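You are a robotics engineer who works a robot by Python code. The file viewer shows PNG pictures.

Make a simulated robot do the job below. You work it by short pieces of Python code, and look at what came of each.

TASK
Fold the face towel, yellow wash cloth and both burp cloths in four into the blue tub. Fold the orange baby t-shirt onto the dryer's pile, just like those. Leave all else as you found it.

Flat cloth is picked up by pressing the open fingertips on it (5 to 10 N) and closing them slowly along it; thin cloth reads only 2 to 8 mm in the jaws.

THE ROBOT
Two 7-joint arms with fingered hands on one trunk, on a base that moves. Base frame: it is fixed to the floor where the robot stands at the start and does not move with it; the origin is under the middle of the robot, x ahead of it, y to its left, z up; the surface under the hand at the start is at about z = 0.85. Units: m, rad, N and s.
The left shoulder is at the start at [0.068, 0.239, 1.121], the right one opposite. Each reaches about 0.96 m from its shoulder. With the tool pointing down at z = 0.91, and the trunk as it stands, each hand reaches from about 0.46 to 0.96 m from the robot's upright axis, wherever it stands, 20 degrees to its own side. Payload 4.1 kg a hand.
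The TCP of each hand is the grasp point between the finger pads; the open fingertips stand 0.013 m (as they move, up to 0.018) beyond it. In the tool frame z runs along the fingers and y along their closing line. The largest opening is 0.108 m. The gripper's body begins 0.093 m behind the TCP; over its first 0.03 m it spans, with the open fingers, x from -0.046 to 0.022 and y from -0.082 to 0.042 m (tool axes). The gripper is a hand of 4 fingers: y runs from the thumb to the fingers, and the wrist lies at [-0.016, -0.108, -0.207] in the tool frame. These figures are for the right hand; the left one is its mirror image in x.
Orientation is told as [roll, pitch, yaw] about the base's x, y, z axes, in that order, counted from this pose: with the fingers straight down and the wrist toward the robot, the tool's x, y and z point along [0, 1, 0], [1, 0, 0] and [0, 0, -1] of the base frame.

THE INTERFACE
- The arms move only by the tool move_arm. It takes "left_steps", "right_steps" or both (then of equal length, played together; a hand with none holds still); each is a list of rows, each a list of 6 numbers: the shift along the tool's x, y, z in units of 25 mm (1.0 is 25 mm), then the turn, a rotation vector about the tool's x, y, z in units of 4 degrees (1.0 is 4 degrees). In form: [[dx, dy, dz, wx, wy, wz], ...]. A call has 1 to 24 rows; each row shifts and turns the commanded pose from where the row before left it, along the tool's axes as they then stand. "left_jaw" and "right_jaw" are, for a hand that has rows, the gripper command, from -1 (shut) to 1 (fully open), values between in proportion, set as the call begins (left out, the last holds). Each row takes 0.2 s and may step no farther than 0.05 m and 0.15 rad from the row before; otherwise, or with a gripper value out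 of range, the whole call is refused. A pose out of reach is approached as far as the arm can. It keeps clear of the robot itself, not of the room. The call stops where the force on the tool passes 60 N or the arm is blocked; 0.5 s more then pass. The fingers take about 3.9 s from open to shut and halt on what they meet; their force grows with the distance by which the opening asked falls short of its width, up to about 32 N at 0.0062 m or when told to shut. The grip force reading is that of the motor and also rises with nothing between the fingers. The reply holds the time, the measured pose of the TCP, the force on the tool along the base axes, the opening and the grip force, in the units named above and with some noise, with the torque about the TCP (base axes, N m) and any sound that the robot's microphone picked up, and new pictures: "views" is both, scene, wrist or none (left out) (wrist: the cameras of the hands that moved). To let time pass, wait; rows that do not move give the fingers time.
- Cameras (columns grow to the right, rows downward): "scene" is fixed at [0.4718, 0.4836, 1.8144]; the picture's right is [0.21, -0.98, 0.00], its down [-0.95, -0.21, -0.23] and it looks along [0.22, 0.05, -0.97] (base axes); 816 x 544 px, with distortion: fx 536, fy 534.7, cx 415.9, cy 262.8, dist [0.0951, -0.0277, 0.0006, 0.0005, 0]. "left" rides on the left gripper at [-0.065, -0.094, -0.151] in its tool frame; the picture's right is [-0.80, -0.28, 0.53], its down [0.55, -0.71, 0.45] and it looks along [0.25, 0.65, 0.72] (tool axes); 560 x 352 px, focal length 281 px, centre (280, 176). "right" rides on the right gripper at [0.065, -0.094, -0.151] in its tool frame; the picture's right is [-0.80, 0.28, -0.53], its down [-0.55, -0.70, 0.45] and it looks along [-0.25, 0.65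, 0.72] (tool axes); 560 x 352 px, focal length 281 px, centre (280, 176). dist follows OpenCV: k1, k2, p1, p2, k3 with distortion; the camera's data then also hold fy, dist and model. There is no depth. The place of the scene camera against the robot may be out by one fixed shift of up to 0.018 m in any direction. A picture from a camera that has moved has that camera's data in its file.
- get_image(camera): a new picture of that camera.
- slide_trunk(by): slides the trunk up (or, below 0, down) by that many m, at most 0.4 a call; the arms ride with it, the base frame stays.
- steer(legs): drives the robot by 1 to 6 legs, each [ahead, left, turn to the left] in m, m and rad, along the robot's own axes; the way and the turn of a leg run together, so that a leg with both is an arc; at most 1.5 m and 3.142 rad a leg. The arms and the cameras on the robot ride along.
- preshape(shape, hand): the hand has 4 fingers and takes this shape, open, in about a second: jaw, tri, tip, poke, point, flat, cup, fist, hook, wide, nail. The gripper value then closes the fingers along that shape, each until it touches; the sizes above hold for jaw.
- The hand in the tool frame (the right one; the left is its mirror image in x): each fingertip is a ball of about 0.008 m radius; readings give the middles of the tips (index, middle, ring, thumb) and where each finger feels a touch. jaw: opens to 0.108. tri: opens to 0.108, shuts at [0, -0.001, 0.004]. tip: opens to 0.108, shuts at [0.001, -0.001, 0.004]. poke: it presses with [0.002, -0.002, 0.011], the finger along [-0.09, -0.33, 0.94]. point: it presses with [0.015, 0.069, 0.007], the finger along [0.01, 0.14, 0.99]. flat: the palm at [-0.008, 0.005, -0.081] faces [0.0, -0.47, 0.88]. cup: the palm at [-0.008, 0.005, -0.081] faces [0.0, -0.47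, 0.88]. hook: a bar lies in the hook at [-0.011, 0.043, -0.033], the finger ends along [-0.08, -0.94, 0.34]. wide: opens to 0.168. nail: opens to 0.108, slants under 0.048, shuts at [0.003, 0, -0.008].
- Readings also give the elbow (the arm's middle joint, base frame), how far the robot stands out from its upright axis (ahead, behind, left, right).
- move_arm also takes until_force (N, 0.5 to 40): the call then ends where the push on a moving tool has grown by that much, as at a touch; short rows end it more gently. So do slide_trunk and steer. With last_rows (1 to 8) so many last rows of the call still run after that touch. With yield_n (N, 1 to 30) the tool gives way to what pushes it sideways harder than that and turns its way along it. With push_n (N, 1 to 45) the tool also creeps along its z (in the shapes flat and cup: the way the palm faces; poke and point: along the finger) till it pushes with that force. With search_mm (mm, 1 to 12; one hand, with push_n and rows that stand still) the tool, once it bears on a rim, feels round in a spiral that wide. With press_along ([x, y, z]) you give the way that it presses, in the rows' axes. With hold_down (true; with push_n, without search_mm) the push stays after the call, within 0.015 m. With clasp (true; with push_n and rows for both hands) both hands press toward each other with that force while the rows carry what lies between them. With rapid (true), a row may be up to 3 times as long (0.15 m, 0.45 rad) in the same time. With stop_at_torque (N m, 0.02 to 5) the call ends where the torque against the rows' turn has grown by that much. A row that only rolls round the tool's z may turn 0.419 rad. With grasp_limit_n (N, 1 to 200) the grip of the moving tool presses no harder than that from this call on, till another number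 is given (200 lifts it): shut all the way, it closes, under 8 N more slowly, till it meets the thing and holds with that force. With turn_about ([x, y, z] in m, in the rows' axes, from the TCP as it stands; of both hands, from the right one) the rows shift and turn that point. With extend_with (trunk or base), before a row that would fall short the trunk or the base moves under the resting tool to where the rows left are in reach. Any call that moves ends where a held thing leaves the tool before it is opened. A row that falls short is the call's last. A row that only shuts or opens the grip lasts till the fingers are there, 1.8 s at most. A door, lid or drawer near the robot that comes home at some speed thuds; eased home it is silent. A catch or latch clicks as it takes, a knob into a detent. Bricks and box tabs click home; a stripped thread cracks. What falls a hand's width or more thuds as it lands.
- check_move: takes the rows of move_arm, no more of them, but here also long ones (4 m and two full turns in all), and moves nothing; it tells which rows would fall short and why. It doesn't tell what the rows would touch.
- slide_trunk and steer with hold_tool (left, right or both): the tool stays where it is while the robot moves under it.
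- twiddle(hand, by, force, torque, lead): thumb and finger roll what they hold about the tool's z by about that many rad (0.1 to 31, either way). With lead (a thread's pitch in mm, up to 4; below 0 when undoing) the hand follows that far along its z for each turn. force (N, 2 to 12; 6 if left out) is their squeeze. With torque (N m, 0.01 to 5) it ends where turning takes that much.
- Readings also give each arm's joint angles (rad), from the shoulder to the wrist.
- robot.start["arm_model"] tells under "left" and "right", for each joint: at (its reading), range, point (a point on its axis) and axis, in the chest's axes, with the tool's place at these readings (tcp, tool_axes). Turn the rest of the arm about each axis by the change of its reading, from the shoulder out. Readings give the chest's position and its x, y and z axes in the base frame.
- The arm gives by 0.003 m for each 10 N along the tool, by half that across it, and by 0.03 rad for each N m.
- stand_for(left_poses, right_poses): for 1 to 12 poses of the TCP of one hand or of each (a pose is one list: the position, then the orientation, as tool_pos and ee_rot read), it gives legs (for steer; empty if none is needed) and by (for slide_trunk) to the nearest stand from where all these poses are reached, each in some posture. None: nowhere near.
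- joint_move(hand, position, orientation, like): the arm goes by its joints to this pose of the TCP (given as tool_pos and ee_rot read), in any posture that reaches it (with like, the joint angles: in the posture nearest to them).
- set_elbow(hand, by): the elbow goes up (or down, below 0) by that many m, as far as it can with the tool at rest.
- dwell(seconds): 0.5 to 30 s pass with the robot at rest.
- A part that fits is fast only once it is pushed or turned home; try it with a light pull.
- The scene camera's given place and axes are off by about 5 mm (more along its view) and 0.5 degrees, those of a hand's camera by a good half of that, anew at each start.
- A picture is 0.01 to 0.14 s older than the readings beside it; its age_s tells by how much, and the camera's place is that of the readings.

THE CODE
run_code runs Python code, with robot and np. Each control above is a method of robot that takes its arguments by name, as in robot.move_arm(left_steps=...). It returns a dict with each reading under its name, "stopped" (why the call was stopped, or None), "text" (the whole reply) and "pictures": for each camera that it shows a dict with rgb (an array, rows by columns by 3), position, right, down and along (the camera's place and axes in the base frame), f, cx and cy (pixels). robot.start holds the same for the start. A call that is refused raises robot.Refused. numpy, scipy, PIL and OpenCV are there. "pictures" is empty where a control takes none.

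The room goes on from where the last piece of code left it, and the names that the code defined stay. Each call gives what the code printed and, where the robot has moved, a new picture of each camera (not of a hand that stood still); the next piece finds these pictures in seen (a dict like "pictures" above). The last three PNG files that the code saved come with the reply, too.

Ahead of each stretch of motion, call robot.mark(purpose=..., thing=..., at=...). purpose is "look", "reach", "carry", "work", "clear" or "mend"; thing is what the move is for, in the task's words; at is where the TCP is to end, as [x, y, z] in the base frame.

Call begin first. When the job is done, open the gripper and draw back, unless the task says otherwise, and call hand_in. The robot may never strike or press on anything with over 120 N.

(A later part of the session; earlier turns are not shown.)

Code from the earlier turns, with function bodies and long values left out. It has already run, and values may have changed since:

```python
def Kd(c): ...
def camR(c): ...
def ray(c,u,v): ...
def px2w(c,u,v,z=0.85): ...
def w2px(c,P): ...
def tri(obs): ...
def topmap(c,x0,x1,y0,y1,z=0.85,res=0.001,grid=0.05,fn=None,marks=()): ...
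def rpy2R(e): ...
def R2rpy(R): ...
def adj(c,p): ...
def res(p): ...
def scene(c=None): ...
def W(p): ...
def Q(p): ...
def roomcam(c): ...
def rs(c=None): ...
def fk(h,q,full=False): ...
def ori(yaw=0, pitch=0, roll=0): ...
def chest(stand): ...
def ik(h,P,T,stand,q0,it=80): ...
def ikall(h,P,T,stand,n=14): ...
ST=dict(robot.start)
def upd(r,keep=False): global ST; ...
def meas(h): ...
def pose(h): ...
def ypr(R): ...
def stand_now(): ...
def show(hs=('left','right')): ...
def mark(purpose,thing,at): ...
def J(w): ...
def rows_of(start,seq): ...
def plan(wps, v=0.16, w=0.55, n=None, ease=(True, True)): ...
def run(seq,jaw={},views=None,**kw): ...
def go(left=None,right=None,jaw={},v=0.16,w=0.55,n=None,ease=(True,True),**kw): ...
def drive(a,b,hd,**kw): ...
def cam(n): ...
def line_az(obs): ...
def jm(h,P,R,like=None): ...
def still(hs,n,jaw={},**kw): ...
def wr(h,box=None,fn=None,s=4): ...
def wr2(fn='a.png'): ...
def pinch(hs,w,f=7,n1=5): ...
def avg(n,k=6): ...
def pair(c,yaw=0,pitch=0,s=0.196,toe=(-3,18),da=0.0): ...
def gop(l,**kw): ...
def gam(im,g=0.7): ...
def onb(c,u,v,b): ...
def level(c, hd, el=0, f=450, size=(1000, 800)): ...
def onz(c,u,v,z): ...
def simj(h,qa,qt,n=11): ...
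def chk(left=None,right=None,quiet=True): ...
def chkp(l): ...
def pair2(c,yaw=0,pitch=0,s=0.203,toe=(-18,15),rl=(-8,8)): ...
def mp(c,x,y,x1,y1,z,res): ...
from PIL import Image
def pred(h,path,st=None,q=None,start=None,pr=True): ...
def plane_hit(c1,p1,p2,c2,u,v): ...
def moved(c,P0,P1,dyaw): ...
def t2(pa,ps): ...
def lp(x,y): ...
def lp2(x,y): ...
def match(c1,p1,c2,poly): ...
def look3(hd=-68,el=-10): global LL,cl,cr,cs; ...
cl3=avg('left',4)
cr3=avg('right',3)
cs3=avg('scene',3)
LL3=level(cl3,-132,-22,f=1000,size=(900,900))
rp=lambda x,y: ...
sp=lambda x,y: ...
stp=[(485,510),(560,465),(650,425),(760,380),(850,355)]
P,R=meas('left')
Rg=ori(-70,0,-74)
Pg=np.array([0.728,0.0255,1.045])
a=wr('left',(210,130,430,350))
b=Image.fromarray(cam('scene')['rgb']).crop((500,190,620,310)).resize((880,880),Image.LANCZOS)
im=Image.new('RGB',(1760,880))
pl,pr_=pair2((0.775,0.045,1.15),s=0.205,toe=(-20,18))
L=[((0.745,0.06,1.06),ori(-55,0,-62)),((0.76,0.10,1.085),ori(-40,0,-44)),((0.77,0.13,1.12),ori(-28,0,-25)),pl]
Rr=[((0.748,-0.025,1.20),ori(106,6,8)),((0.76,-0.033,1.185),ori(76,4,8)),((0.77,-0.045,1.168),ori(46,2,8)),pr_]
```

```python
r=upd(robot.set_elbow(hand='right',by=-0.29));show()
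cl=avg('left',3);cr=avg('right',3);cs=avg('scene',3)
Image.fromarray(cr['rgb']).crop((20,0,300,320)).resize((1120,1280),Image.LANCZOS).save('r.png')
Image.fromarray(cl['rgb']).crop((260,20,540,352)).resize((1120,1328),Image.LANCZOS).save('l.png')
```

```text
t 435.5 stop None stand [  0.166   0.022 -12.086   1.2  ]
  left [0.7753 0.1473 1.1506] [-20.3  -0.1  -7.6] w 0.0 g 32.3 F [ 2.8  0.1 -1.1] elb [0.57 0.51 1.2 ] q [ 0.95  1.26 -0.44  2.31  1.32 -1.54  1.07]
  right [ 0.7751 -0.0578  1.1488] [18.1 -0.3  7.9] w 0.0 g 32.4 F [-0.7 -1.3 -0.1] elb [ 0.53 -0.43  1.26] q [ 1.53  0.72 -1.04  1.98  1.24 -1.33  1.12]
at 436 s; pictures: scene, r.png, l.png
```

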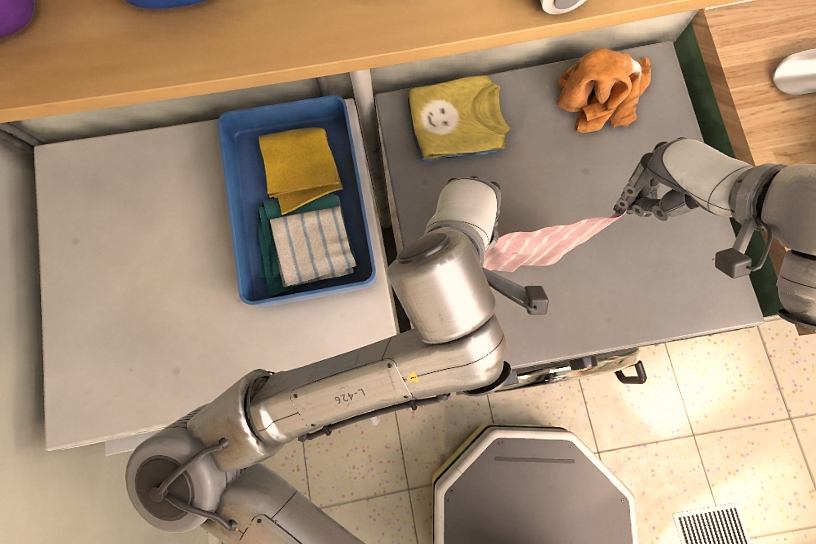

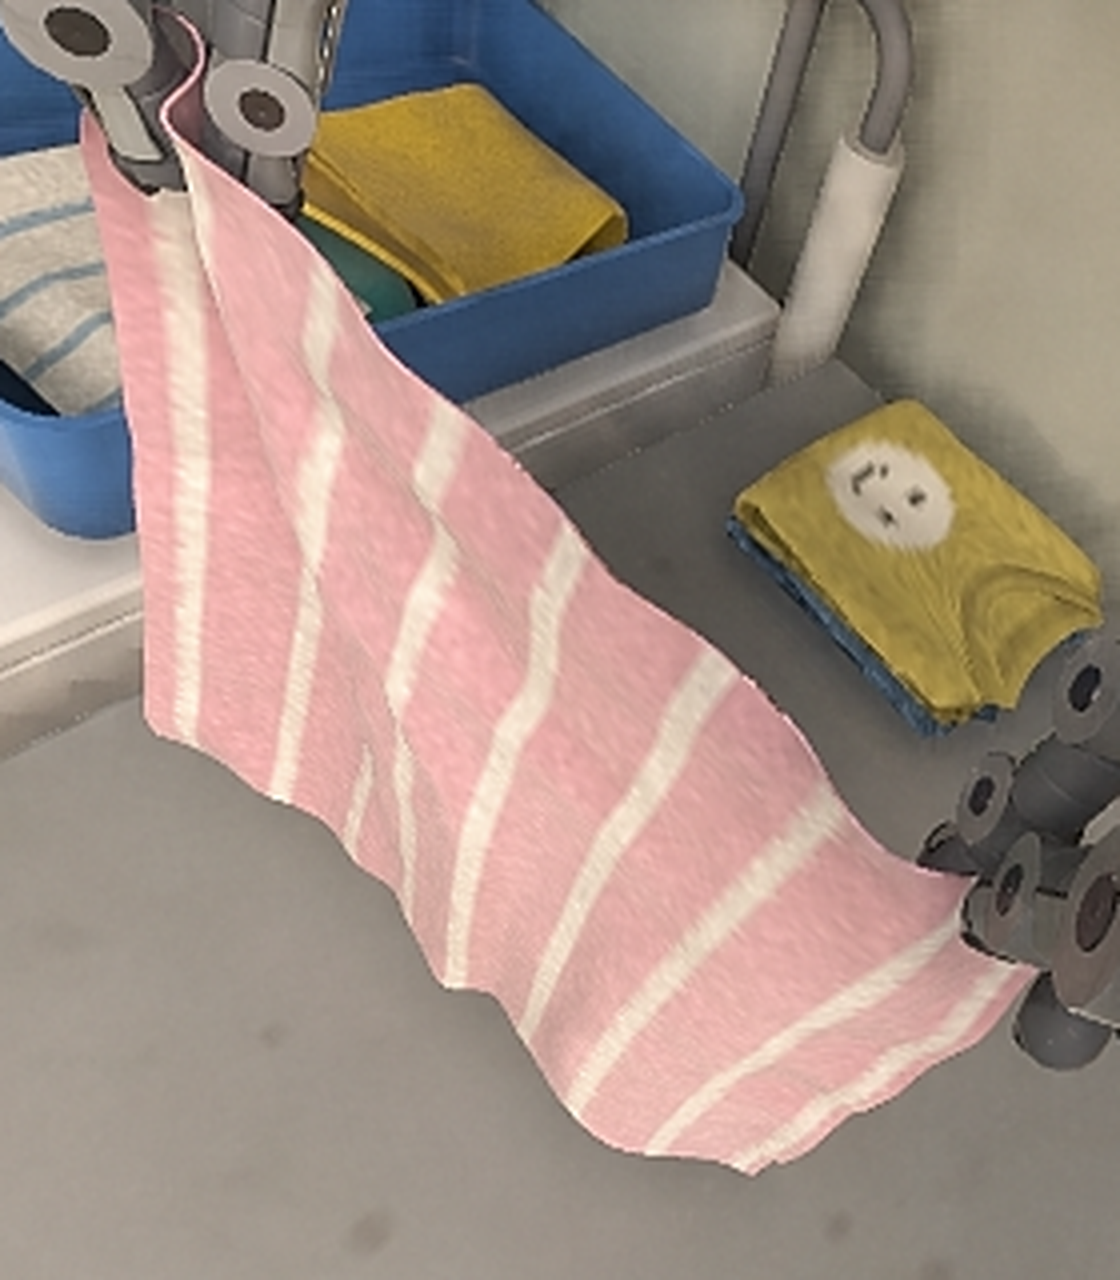

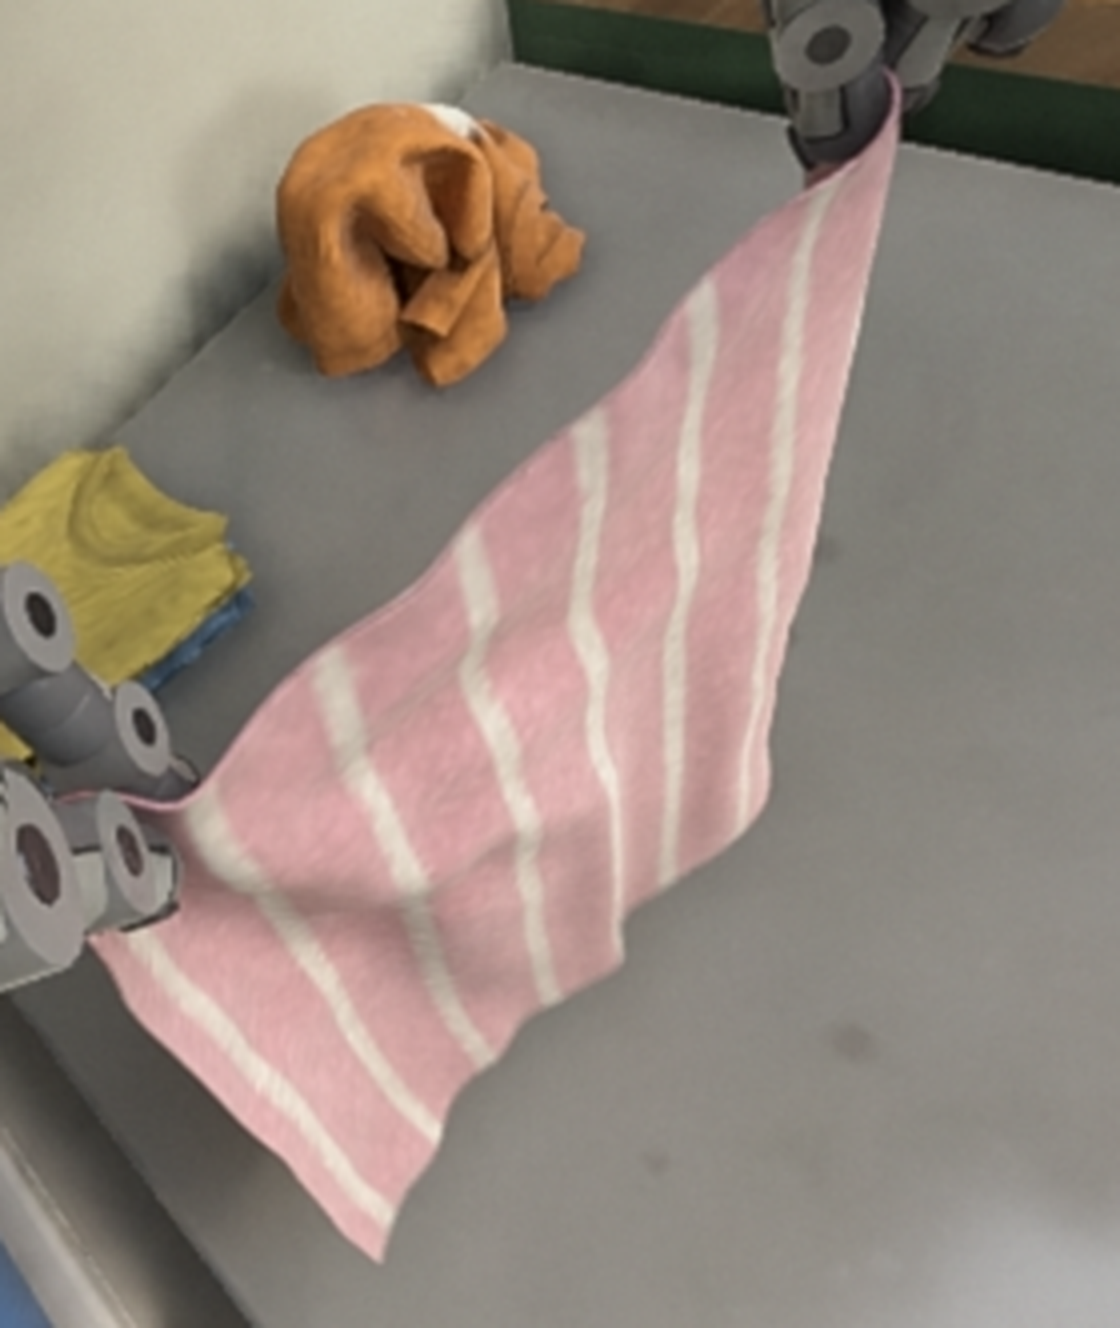

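```python
lp=lambda x,y:(260+x/4,20+y/4);rp=lambda x,y:(20+x/4,y/4)
pts=[]
for a_,b_ in (((195,795),(180,140)),((328,650),(325,262)),((465,530),(450,402)),((588,412),(575,527)),((700,287),(725,660)),((835,178),(835,797))):
    P,e=tri([(cl,*lp(*a_)),(cr,*rp(*b_))]);pts.append(P);print(np.round(P,4),round(e[0],4))
pts=[meas('left')[0]]+pts+[meas('right')[0]];d=np.linalg.norm(np.diff(pts,axis=0),axis=1);print(d,d.sum())
print(tri([(cl,*lp(380,1260)),(cr,*rp(150,730))]))
for a_,b_ in (((438,1140),(280,797)),((490,1060),(350,848)),((550,1003),(410,925)),((620,960),(455,987)),((668,885),(528,1040)),((742,830),(575,1115))):
    P,e=tri([(cl,*lp(*a_)),(cr,*rp(*b_))]);print(np.round(P,4),round(e[0],4))
```

```text
[0.7653 0.1305 1.16  ] 0.002
[0.7671 0.0995 1.1598] 0.0024
[0.7663 0.0693 1.1566] 0.0022
[0.766  0.0402 1.1555] 0.0023
[0.7688 0.0085 1.1531] 0.0022
[ 0.7647 -0.0203  1.1532] 0.002
[0.0216 0.0311 0.0304 0.0291 0.0319 0.0291 0.0392] 0.21236268957605692
(array([0.7526, 0.1823, 0.9122]), [0.0012263822336996207, 0.001226382233699882])
[0.7666 0.144  0.9028] 0.0023
[0.7699 0.1138 0.9073] 0.0019
[0.7707 0.0849 0.8924] 0.0008
[0.7656 0.0582 0.892 ] 0.0022
[0.7696 0.0279 0.8937] 0.002
[ 0.7635 -0.0018  0.8963] 0.0015
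at 436 s; pictures: none, as the robot has not moved
```

```python
S=0.212;T=(-16,15)
p=[pair2((a,0.045,z),pitch=pt,s=S,toe=T) for a,z,pt in ((0.785,1.115,0),(0.825,1.088,5),(0.88,1.043,10),(0.925,0.997,8),(0.94,0.978,5))]
pred('left',[x[0] for x in p]);pred('right',[x[1] for x in p])
def maps(a0,a1,b0,b1,z=0.853,res=0.0005,fn='a.png',marks=()):
    global cs,cl,cr
    cs=avg('scene',2);cl=avg('left',2);cr=avg('right',2)
    ims=[topmap(c,a0,a1,b0,b1,z=z,res=res,marks=marks) for c in (cl,cs,cr)];w,h=ims[0].size
    im=Image.new('RGB',(3*w,h))
    for i,x in enumerate(ims): im.paste(x,(w*i,0))
    im.save(fn)
if chkp(p):
    mark('work','pink burp cloth',p[-1][0][0])
    r=gop(p,v=0.11);show()
    maps(0.72,1.0,-0.105,0.215)
```

```text
left [ 0.89  1.23 -0.49  2.32  1.19 -1.52  1.14] 0.0001 elb [0.57 0.51 1.17] wr [0.69 0.22 1.32]
left [ 0.83  1.19 -0.54  2.26  1.01 -1.43  1.08] 0.0002 elb [0.57 0.5  1.15] wr [0.72 0.22 1.28]
left [ 0.77  1.11 -0.61  2.12  0.8  -1.28  1.  ] 0.0 elb [0.58 0.49 1.11] wr [0.75 0.22 1.23]
left [ 0.78  1.03 -0.67  1.93  0.79 -1.19  0.9 ] 0.0 elb [0.59 0.47 1.09] wr [0.81 0.22 1.18]
left [ 0.81  1.   -0.69  1.84  0.84 -1.18  0.86] 0.0001 elb [0.6  0.46 1.09] wr [0.83 0.22 1.17]
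right [ 1.47  0.72 -1.09  1.98  1.15 -1.31  1.17] 0.0001 elb [ 0.54 -0.43  1.23] wr [ 0.69 -0.13  1.32]
right [ 1.42  0.68 -1.14  1.9   1.   -1.22  1.14] 0.0001 elb [ 0.54 -0.42  1.21] wr [ 0.71 -0.13  1.28]
right [ 1.36  0.6  -1.19  1.74  0.83 -1.08  1.08] 0.0 elb [ 0.55 -0.4   1.17] wr [ 0.75 -0.13  1.23]
right [ 1.34  0.51 -1.23  1.51  0.87 -0.97  0.98] 0.0 elb [ 0.56 -0.37  1.16] wr [ 0.8  -0.13  1.18]
right [ 1.36  0.46 -1.24  1.39  0.96 -0.94  0.9 ] 0.0 elb [ 0.57 -0.35  1.16] wr [ 0.83 -0.13  1.17]
t 439.7 stop None stand [  0.166   0.022 -12.086   1.2  ]
  left [0.9408 0.1509 0.9784] [-16.    5.   -6.8] w 0.0 g 32.5 F [ 0.3 -0.2  0. ] elb [0.59 0.46 1.09] q [ 0.8   1.   -0.67  1.84  0.84 -1.18  0.85]
  right [ 0.9402 -0.0607  0.9787] [14.8  5.   6.6] w 0.0 g 31.5 F [-0.5 -1.3  0.3] elb [ 0.56 -0.36  1.16] q [ 1.36  0.45 -1.24  1.4   0.94 -0.95  0.91]
at 440 s; pictures: scene, right, left, a.png
```

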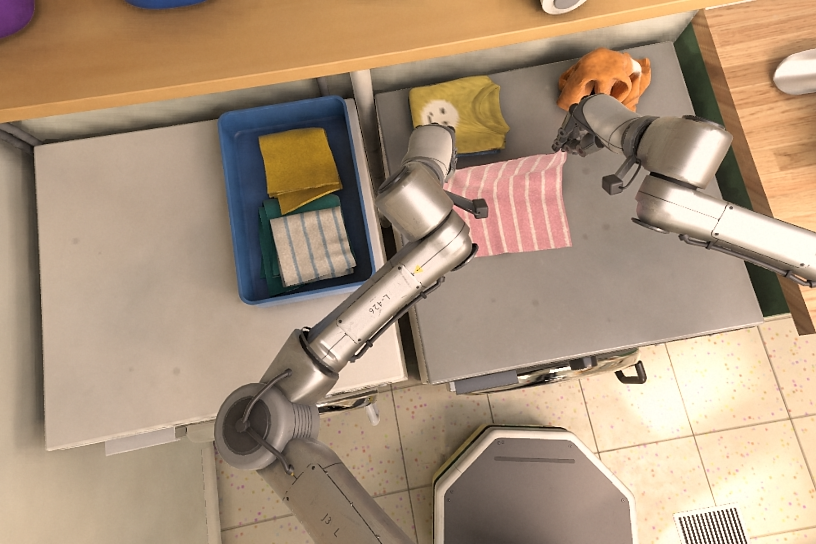

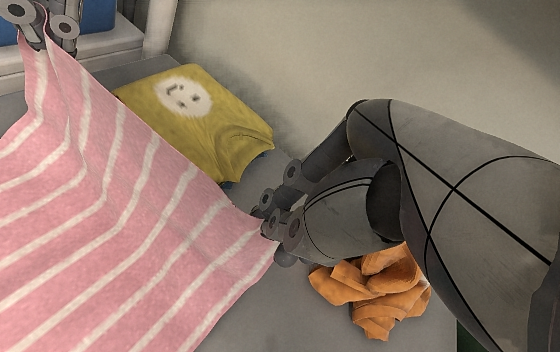

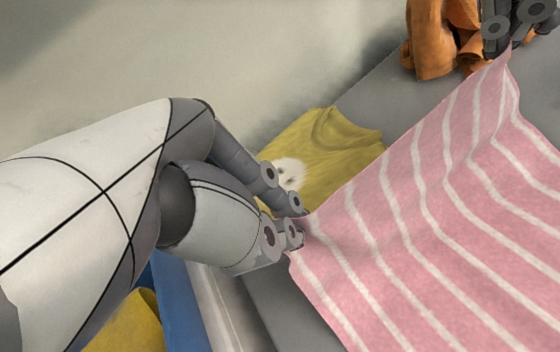

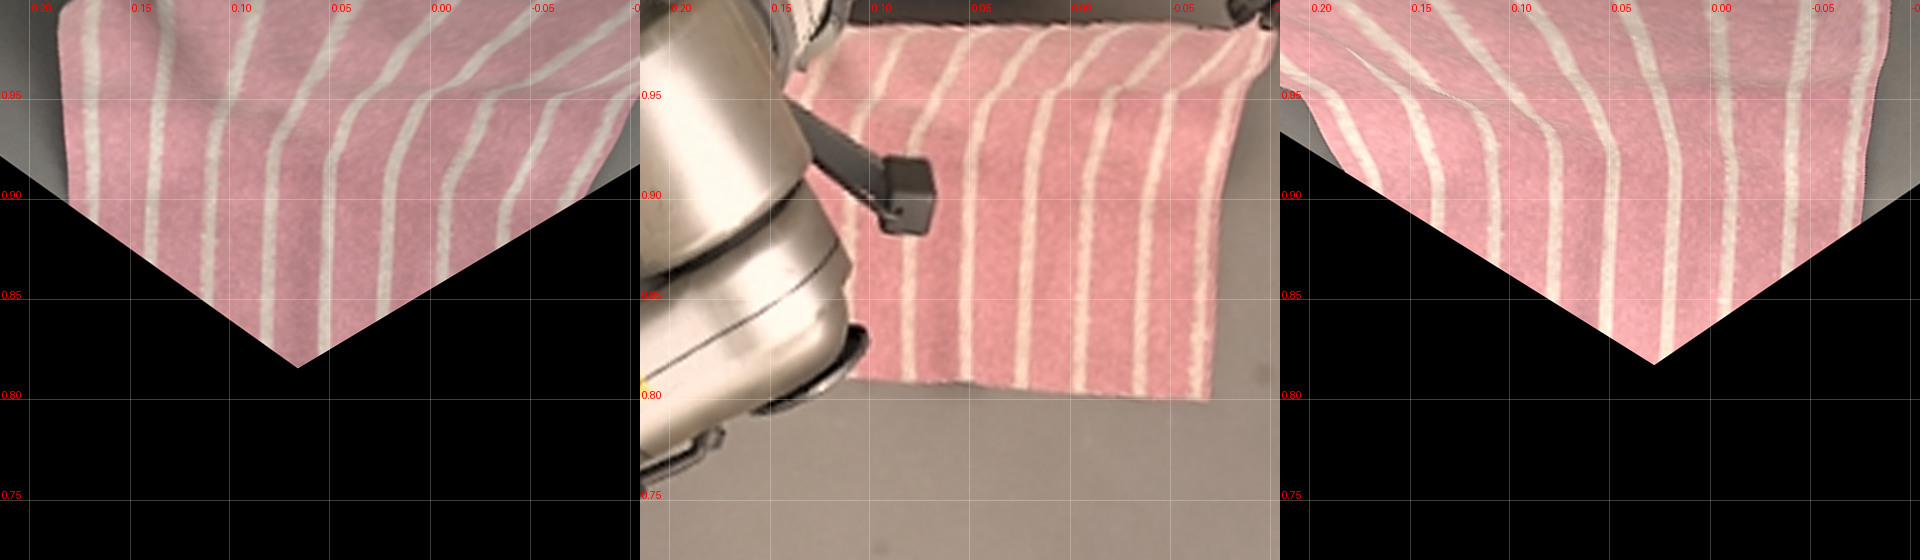

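```python
p=[pair2((a,b,z),yaw=y,pitch=pt,s=S,toe=T) for a,b,z,pt,y in ((0.918,0.048,0.968,12,-2),(0.868,0.052,0.928,24,-4),(0.819,0.056,0.873,30,-5))]
print(p[-1][0][0],p[-1][1][0])
if chkp(p):
    mark('work','pink burp cloth',p[-1][0][0])
    r=gop(p,v=0.10);show()
    maps(0.72,1.0,-0.105,0.215)
```

```text
[0.8282 0.1616 0.873 ] [ 0.8098 -0.0496  0.873 ]
t 442.2 stop None stand [  0.166   0.022 -12.086   1.2  ]
  left [0.8277 0.1613 0.8736] [-23.1  28.9   0.9] w 0.0 g 32.0 F [ 0.3 -0.4  1.8] elb [0.43 0.5  0.96] q [ 0.17  0.89 -0.59  2.11 -0.06 -0.79  0.99]
  right [ 0.8088 -0.0498  0.8736] [12.4 28.8 -0.3] w 0.0 g 31.9 F [0.4 2.3 0.8] elb [ 0.47 -0.41  0.99] q [ 0.87  0.5  -1.33  1.83 -0.2  -1.06  1.42]
at 442 s; pictures: scene, right, left, a.png
```

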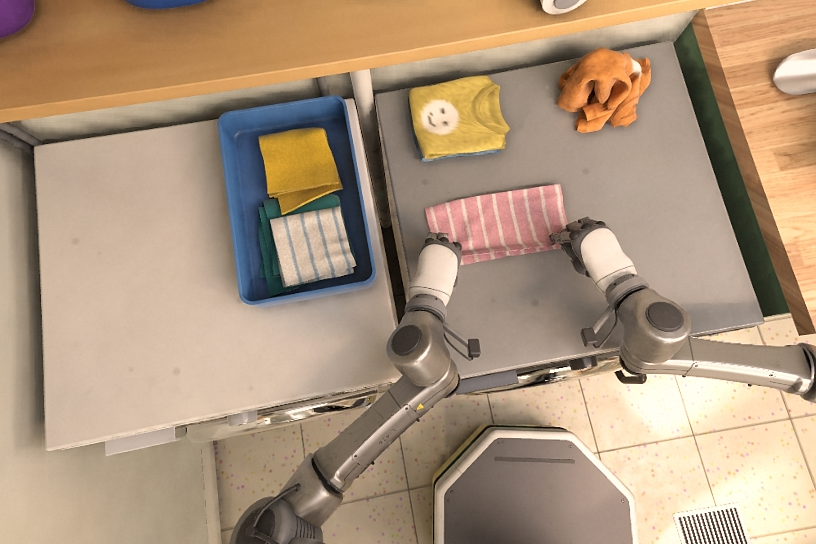

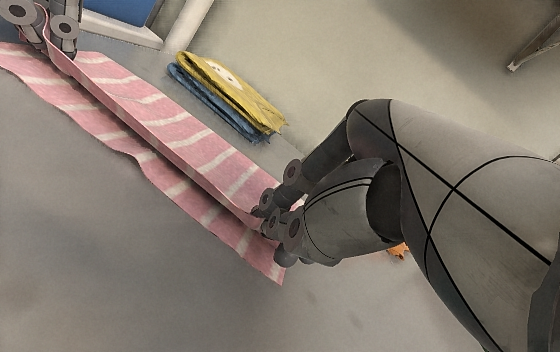

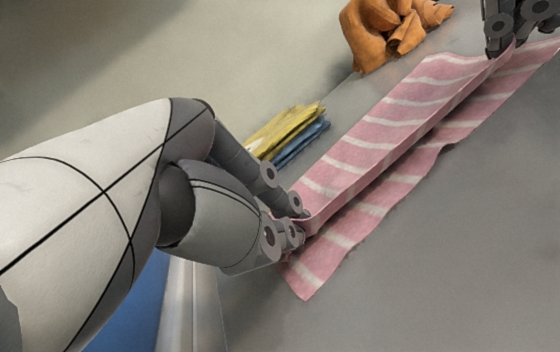

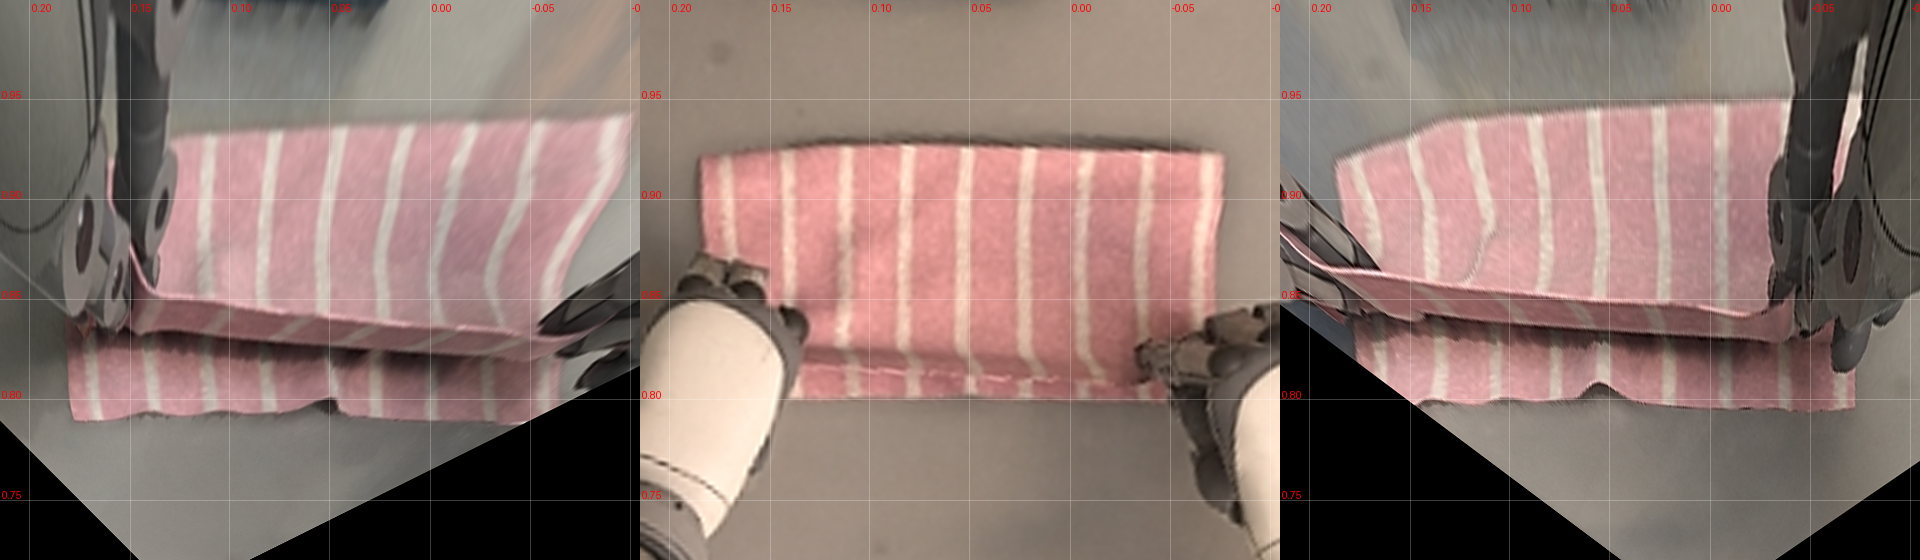

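```python
p=[pair2((a,0.056,z),yaw=y,pitch=pt,s=s,toe=T) for a,z,pt,s,y in ((0.808,0.874,30,S,-4),(0.79,0.880,30,S+0.004,-3),(0.768,0.905,28,S+0.008,-2))]
if chkp(p):
    mark('clear','pink burp cloth',p[-1][0][0])
    r=gop(p,jaw={'left':0.024,'right':0.024},n=9);show()
    maps(0.72,1.0,-0.105,0.215)
```

```text
t 444.4 stop None stand [  0.166   0.022 -12.086   1.199]
  left [0.7717 0.1665 0.9048] [-20.5  26.5   0.3] w 0.025 g 0.0 F [0.7 0.8 1.2] elb [0.41 0.52 0.97] q [ 0.11  0.96 -0.58  2.33 -0.05 -0.99  1.03]
  right [ 0.764  -0.0539  0.9048] [14.3 27.   0.3] w 0.0261 g 0.2 F [-0.8 -0.4  0.6] elb [ 0.46 -0.43  1.01] q [ 0.88  0.58 -1.34  2.03 -0.12 -1.16  1.38]
at 445 s; pictures: scene, right, left, a.png
```

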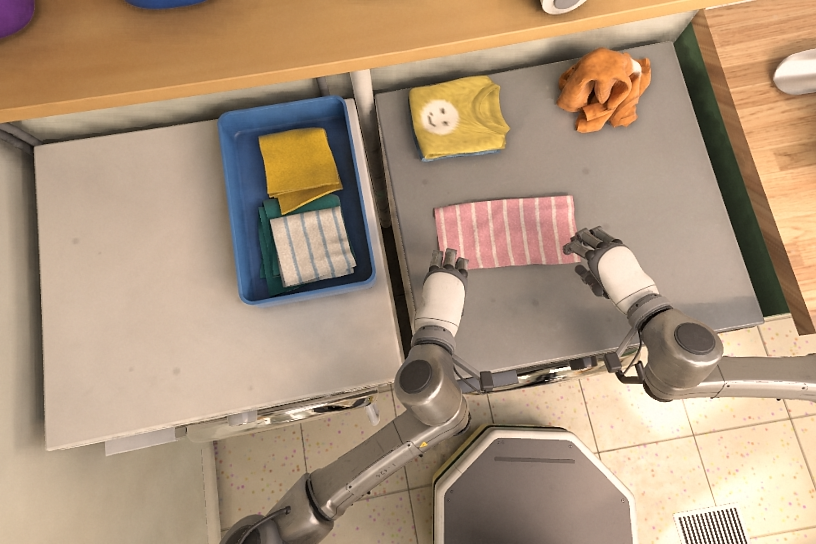

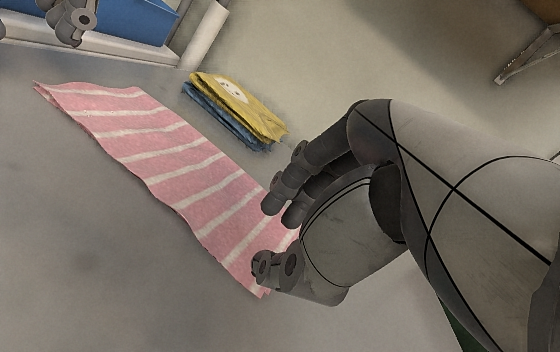

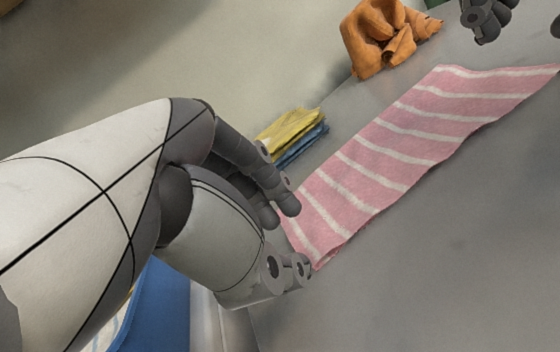

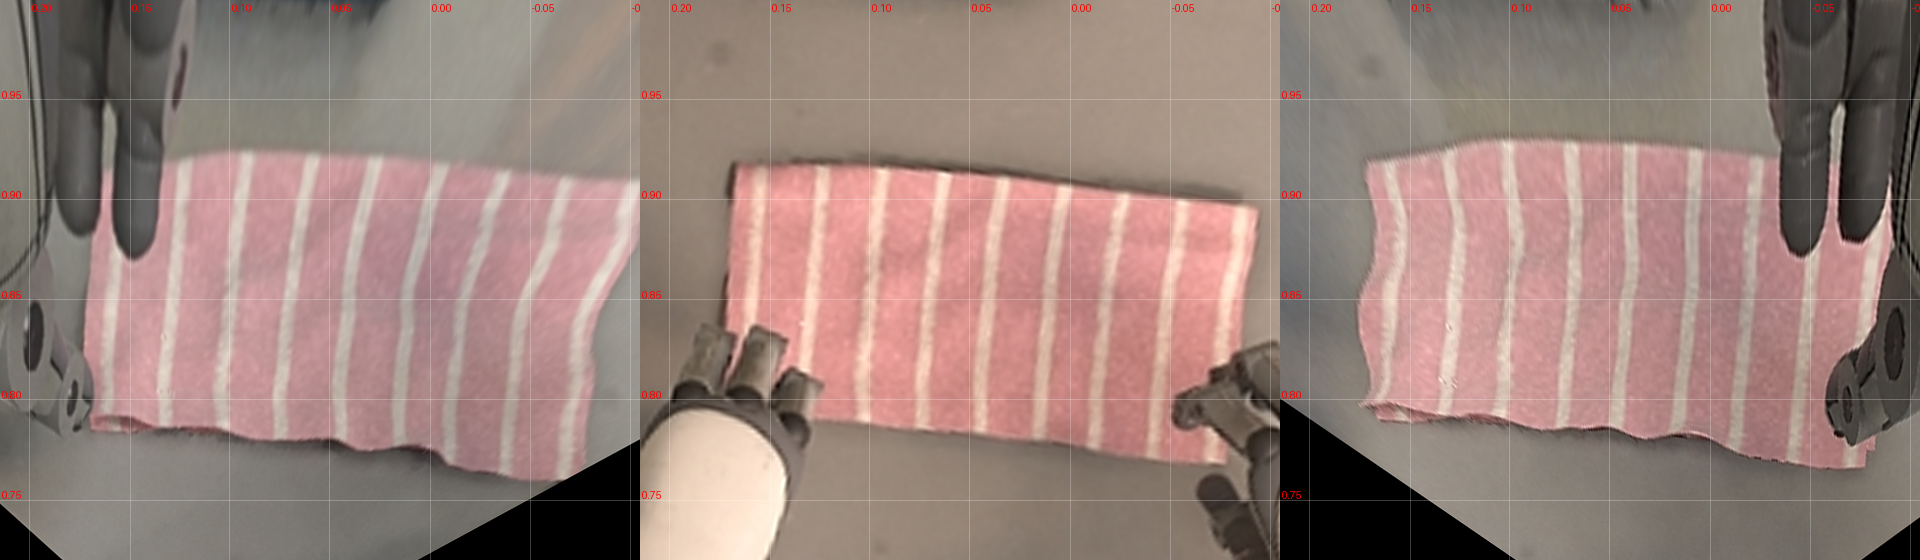

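```python
Pm=np.array([0.838,0.048,0.867]);Rm=ori(-95.5,0,0)
L=[((0.79,0.135,0.935),ori(-45,15,0)),((0.826,0.07,0.925),ori(-80,4,0)),((0.838,0.048,0.895),Rm),(Pm,Rm)]
Rr=[((0.77,-0.10,0.945),ori(14,22,0)),((0.80,-0.15,0.975),ori(12,18,0)),((0.83,-0.18,0.99),ori(10,16,0)),((0.85,-0.19,0.995),ori(10,15,0))]
pred('left',L)
if chk(left=L,right=Rr):
    mark('reach','pink burp cloth',Pm)
    r=go(left=L,right=Rr,jaw={'left':0.064},v=0.13,w=0.55);show()
    maps(0.72,1.0,-0.105,0.215,marks=[Pm])
    mark('work','pink burp cloth',Pm)
    r=pinch(['left'],0.064)
    wr('left',(180,100,440,352),'l.png')
```

```text
left [ 0.5   1.24 -0.76  2.28  0.67 -0.77  0.7 ] 0.0001 elb [0.5  0.55 1.09] wr [0.69 0.26 1.11]
left [ 1.    1.1  -1.03  1.91  1.59 -0.85 -0.28] 0.0001 elb [0.61 0.46 1.15] wr [0.82 0.19 1.12]
left [ 1.06  0.95 -1.05  1.7   1.75 -1.02 -0.65] 0.0 elb [0.64 0.41 1.13] wr [0.86 0.15 1.1 ]
left [ 1.03  0.93 -1.07  1.67  1.73 -0.99 -0.68] 0.0 elb [0.64 0.41 1.12] wr [0.86 0.15 1.07]
t 448.0 stop None stand [  0.166   0.022 -12.086   1.2  ]
  left [0.8386 0.0482 0.8667] [-95.3   0.1   0.2] w 0.0644 g 0.0 F [1.8 0.4 1.2] elb [0.63 0.41 1.12] q [ 1.02  0.94 -1.06  1.68  1.72 -0.99 -0.68]
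  right [ 0.8514 -0.1901  0.9957] [10.5 15.1 -0.2] w 0.0261 g 0.1 F [-1.   0.3  0.3] elb [ 0.47 -0.49  1.14] q [ 1.15  0.83 -1.2   1.94  0.55 -1.05  1.15]
t 449.2 stop None stand [  0.166   0.022 -12.086   1.2  ]
  left [0.8389 0.0477 0.8622] [-95.3   0.3   0.4] w 0.0644 g 0.1 F [1.1 1.3 7.3] elb [0.63 0.41 1.12] q [ 1.01  0.94 -1.06  1.67  1.72 -0.98 -0.69]
t 454.9 stop None stand [  0.166   0.022 -12.086   1.2  ]
  left [0.8392 0.0473 0.8639] [-95.3   0.1   0.5] w 0.0 g 31.8 F [-1.   2.   7.8] elb [0.63 0.41 1.12] q [ 1.02  0.94 -1.06  1.67  1.72 -0.98 -0.68]
[[[-0.008, 0.0042, 0.0039], [0.0096, 0.0027, 0.0042], [0.0273, -0.0004, 0.0005], [-0.0011, -0.0105, 0.0025]]]
at 455 s; pictures: scene, right, left, a.png, l.png
```

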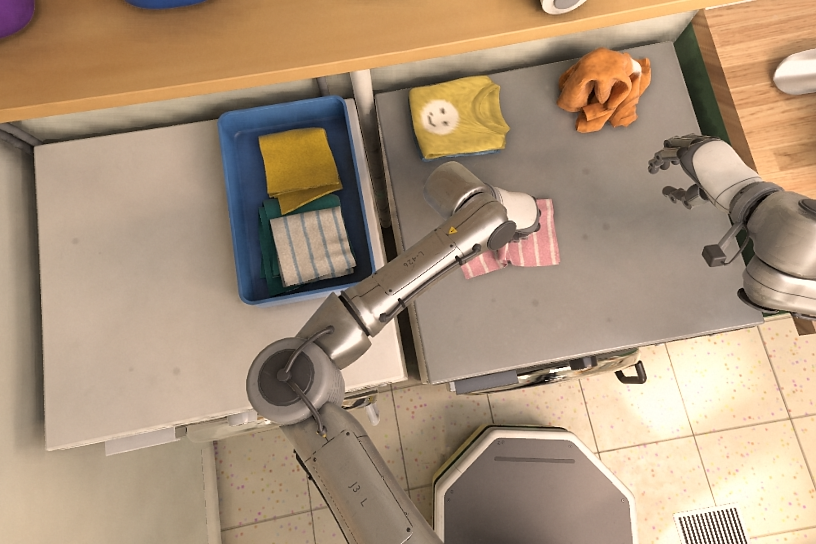

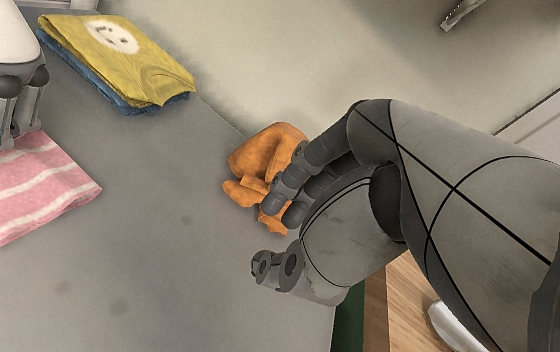

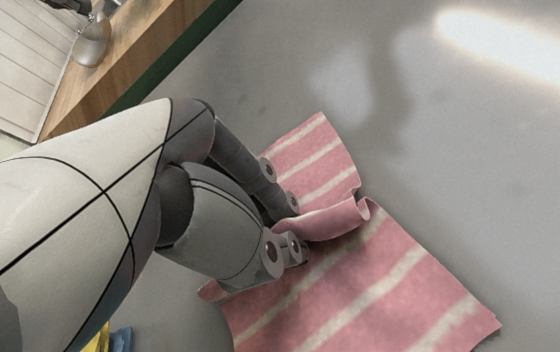

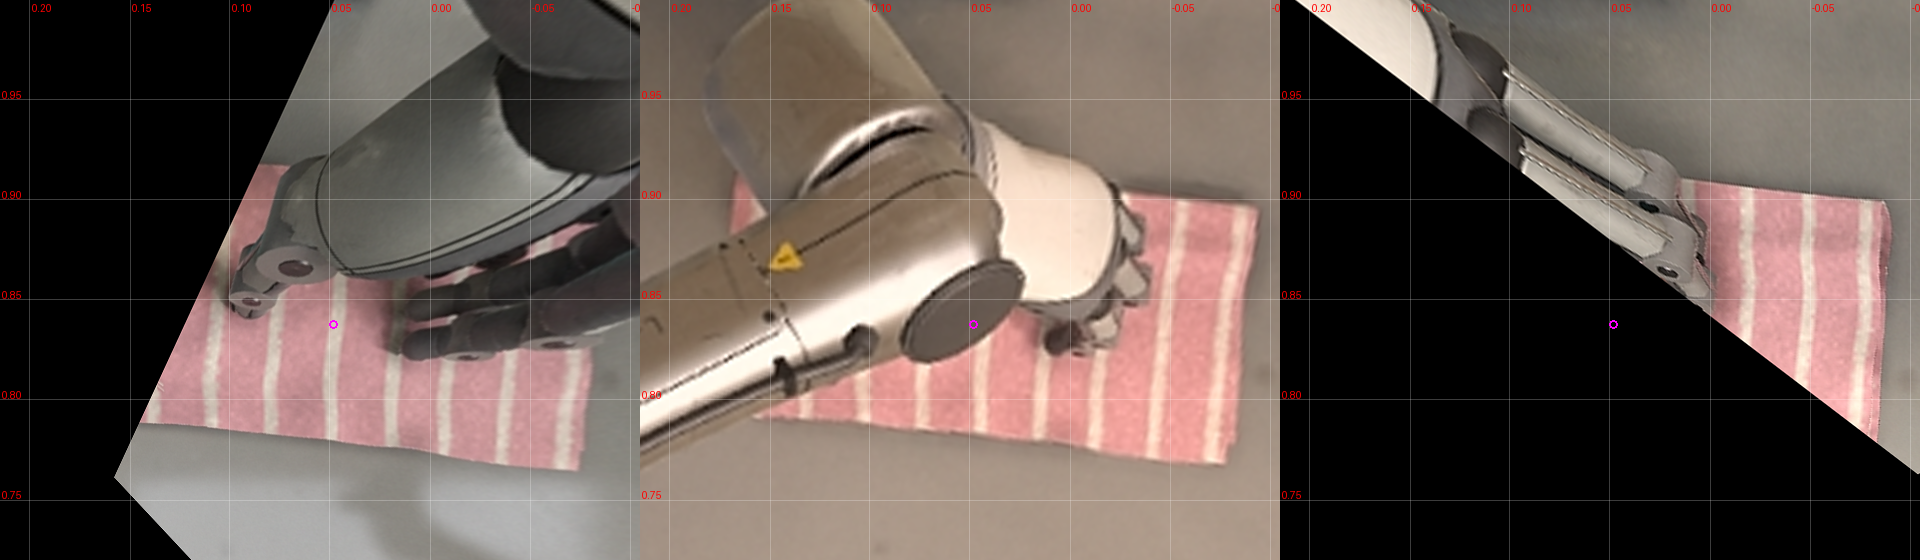

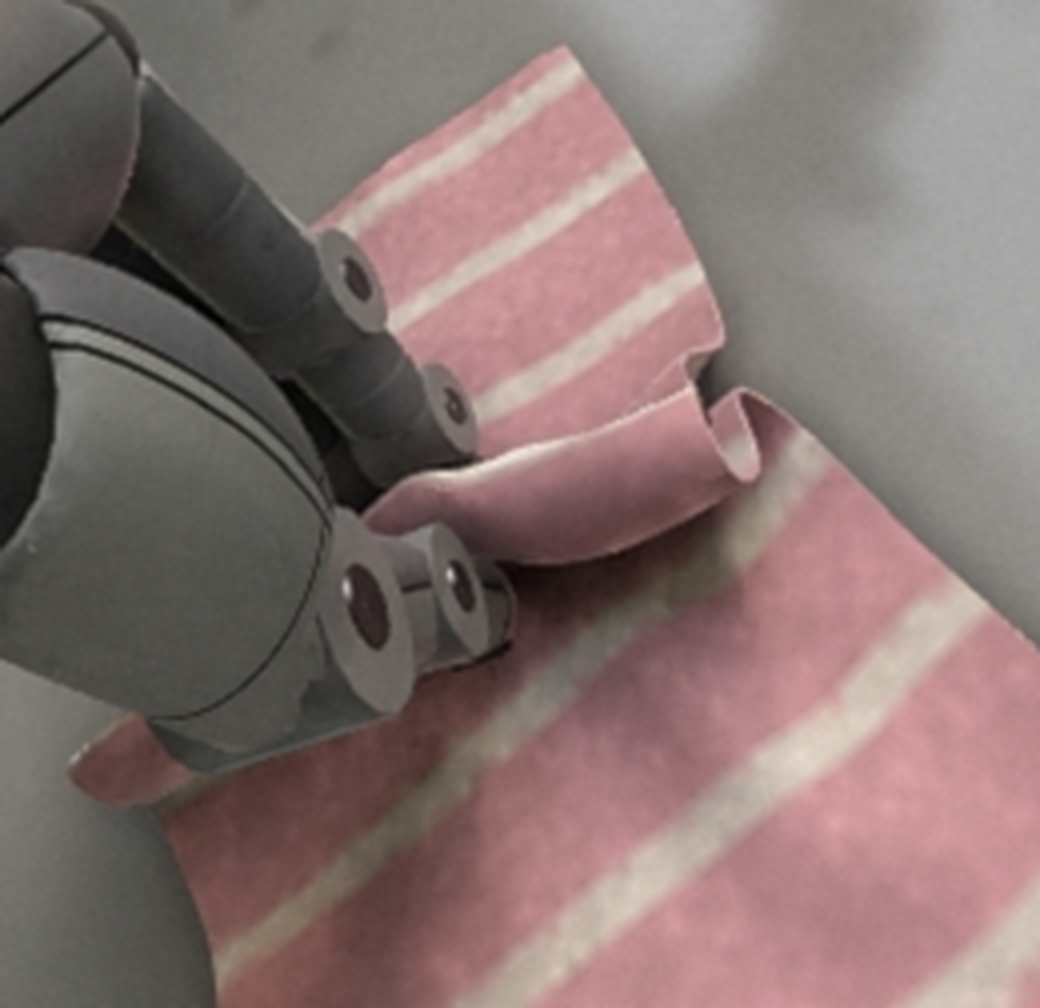

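```python
L1=[((0.838,0.048,0.915),Rm),((0.825,0.08,0.972),ori(-78)),((0.77,0.18,1.005),ori(-45)),((0.73,0.31,1.005),ori(-18)),((0.725,0.389,0.99),ori(-3))]
L2=[((0.76,0.397,0.975),ori(0)),((0.815,0.397,0.962),ori(0,-10)),((0.85,0.397,0.952),ori(0,-18)),((0.885,0.397,0.94),ori(0,-25)),((0.91,0.397,0.914),ori(0,-30))]
pred('left',L1+L2)
if chk(left=L1+L2):
    mark('carry','pink burp cloth',L2[-1][0])
    r=go(left=L1,v=0.14,w=0.55,ease=(True,False));a=cam('left');show(['left'])
    r=go(left=L2,v=0.11,w=0.55,ease=(False,True));show(['left'])
    cl=avg('left',2);cs=avg('scene',2)
    Image.fromarray(a['rgb']).resize((1120,704),Image.LANCZOS).save('r.png')
    Image.fromarray(cl['rgb']).resize((1120,704),Image.LANCZOS).save('l.png')
    im=Image.new('RGB',(1200,600))
    for i,c in enumerate((cl,cs)): im.paste(topmap(c,0.74,1.04,0.25,0.55,z=0.895,res=0.0005),(600*i,0))
    im.save('a.png')
```

```text
left [ 1.08  0.96 -1.03  1.71  1.76 -1.04 -0.63] 0.0001 elb [0.64 0.41 1.14] wr [0.86 0.15 1.12]
left [ 1.09  1.14 -1.02  1.94  1.61 -0.95 -0.18] 0.0 elb [0.61 0.47 1.18] wr [0.82 0.19 1.18]
left [ 0.92  1.5  -0.98  2.33  1.19 -0.89  0.63] 0.0001 elb [0.52 0.56 1.23] wr [0.7  0.27 1.21]
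left [ 0.66  1.9  -0.97  2.46  0.91 -0.74  1.13] 0.0039 elb [0.4  0.59 1.32] wr [0.63 0.36 1.21]
left [ 0.58  2.04 -1.07  2.42  0.73 -0.64  1.41] 0.0001 elb [0.37 0.59 1.35] wr [0.62 0.41 1.2 ]
left [ 0.59  1.92 -1.05  2.32  0.77 -0.71  1.38] 0.0002 elb [0.39 0.59 1.32] wr [0.65 0.41 1.18]
left [ 0.76  1.69 -1.    2.08  1.18 -0.96  1.  ] 0.0 elb [0.46 0.58 1.26] wr [0.74 0.41 1.18]
left [ 0.87  1.53 -1.01  1.85  1.35 -1.14  0.81] 0.0 elb [0.51 0.56 1.23] wr [0.81 0.41 1.18]
left [ 0.97  1.37 -1.03  1.59  1.45 -1.28  0.66] 0.0 elb [0.55 0.53 1.21] wr [0.87 0.41 1.17]
left [ 1.02  1.24 -1.06  1.35  1.48 -1.35  0.54] 0.0 elb [0.59 0.5  1.18] wr [0.92 0.41 1.15]
t 459.4 stop None stand [  0.166   0.022 -12.086   1.198]
  left [0.7253 0.3899 0.9931] [-3.  -0.5  0.6] w 0.0 g 32.2 F [ 1.4 -0.8 -0.4] elb [0.36 0.58 1.36] q [ 0.59  2.05 -1.07  2.42  0.77 -0.64  1.37]
t 462.3 stop None stand [  0.166   0.022 -12.086   1.199]
  left [0.9101 0.3965 0.9147] [ -0.3 -30.   -0.6] w 0.0 g 32.0 F [ 2.5  1.6 -0.4] elb [0.58 0.49 1.19] q [ 1.02  1.25 -1.07  1.35  1.49 -1.34  0.53]
at 462 s; pictures: scene, left, r.png, l.png, a.png
```

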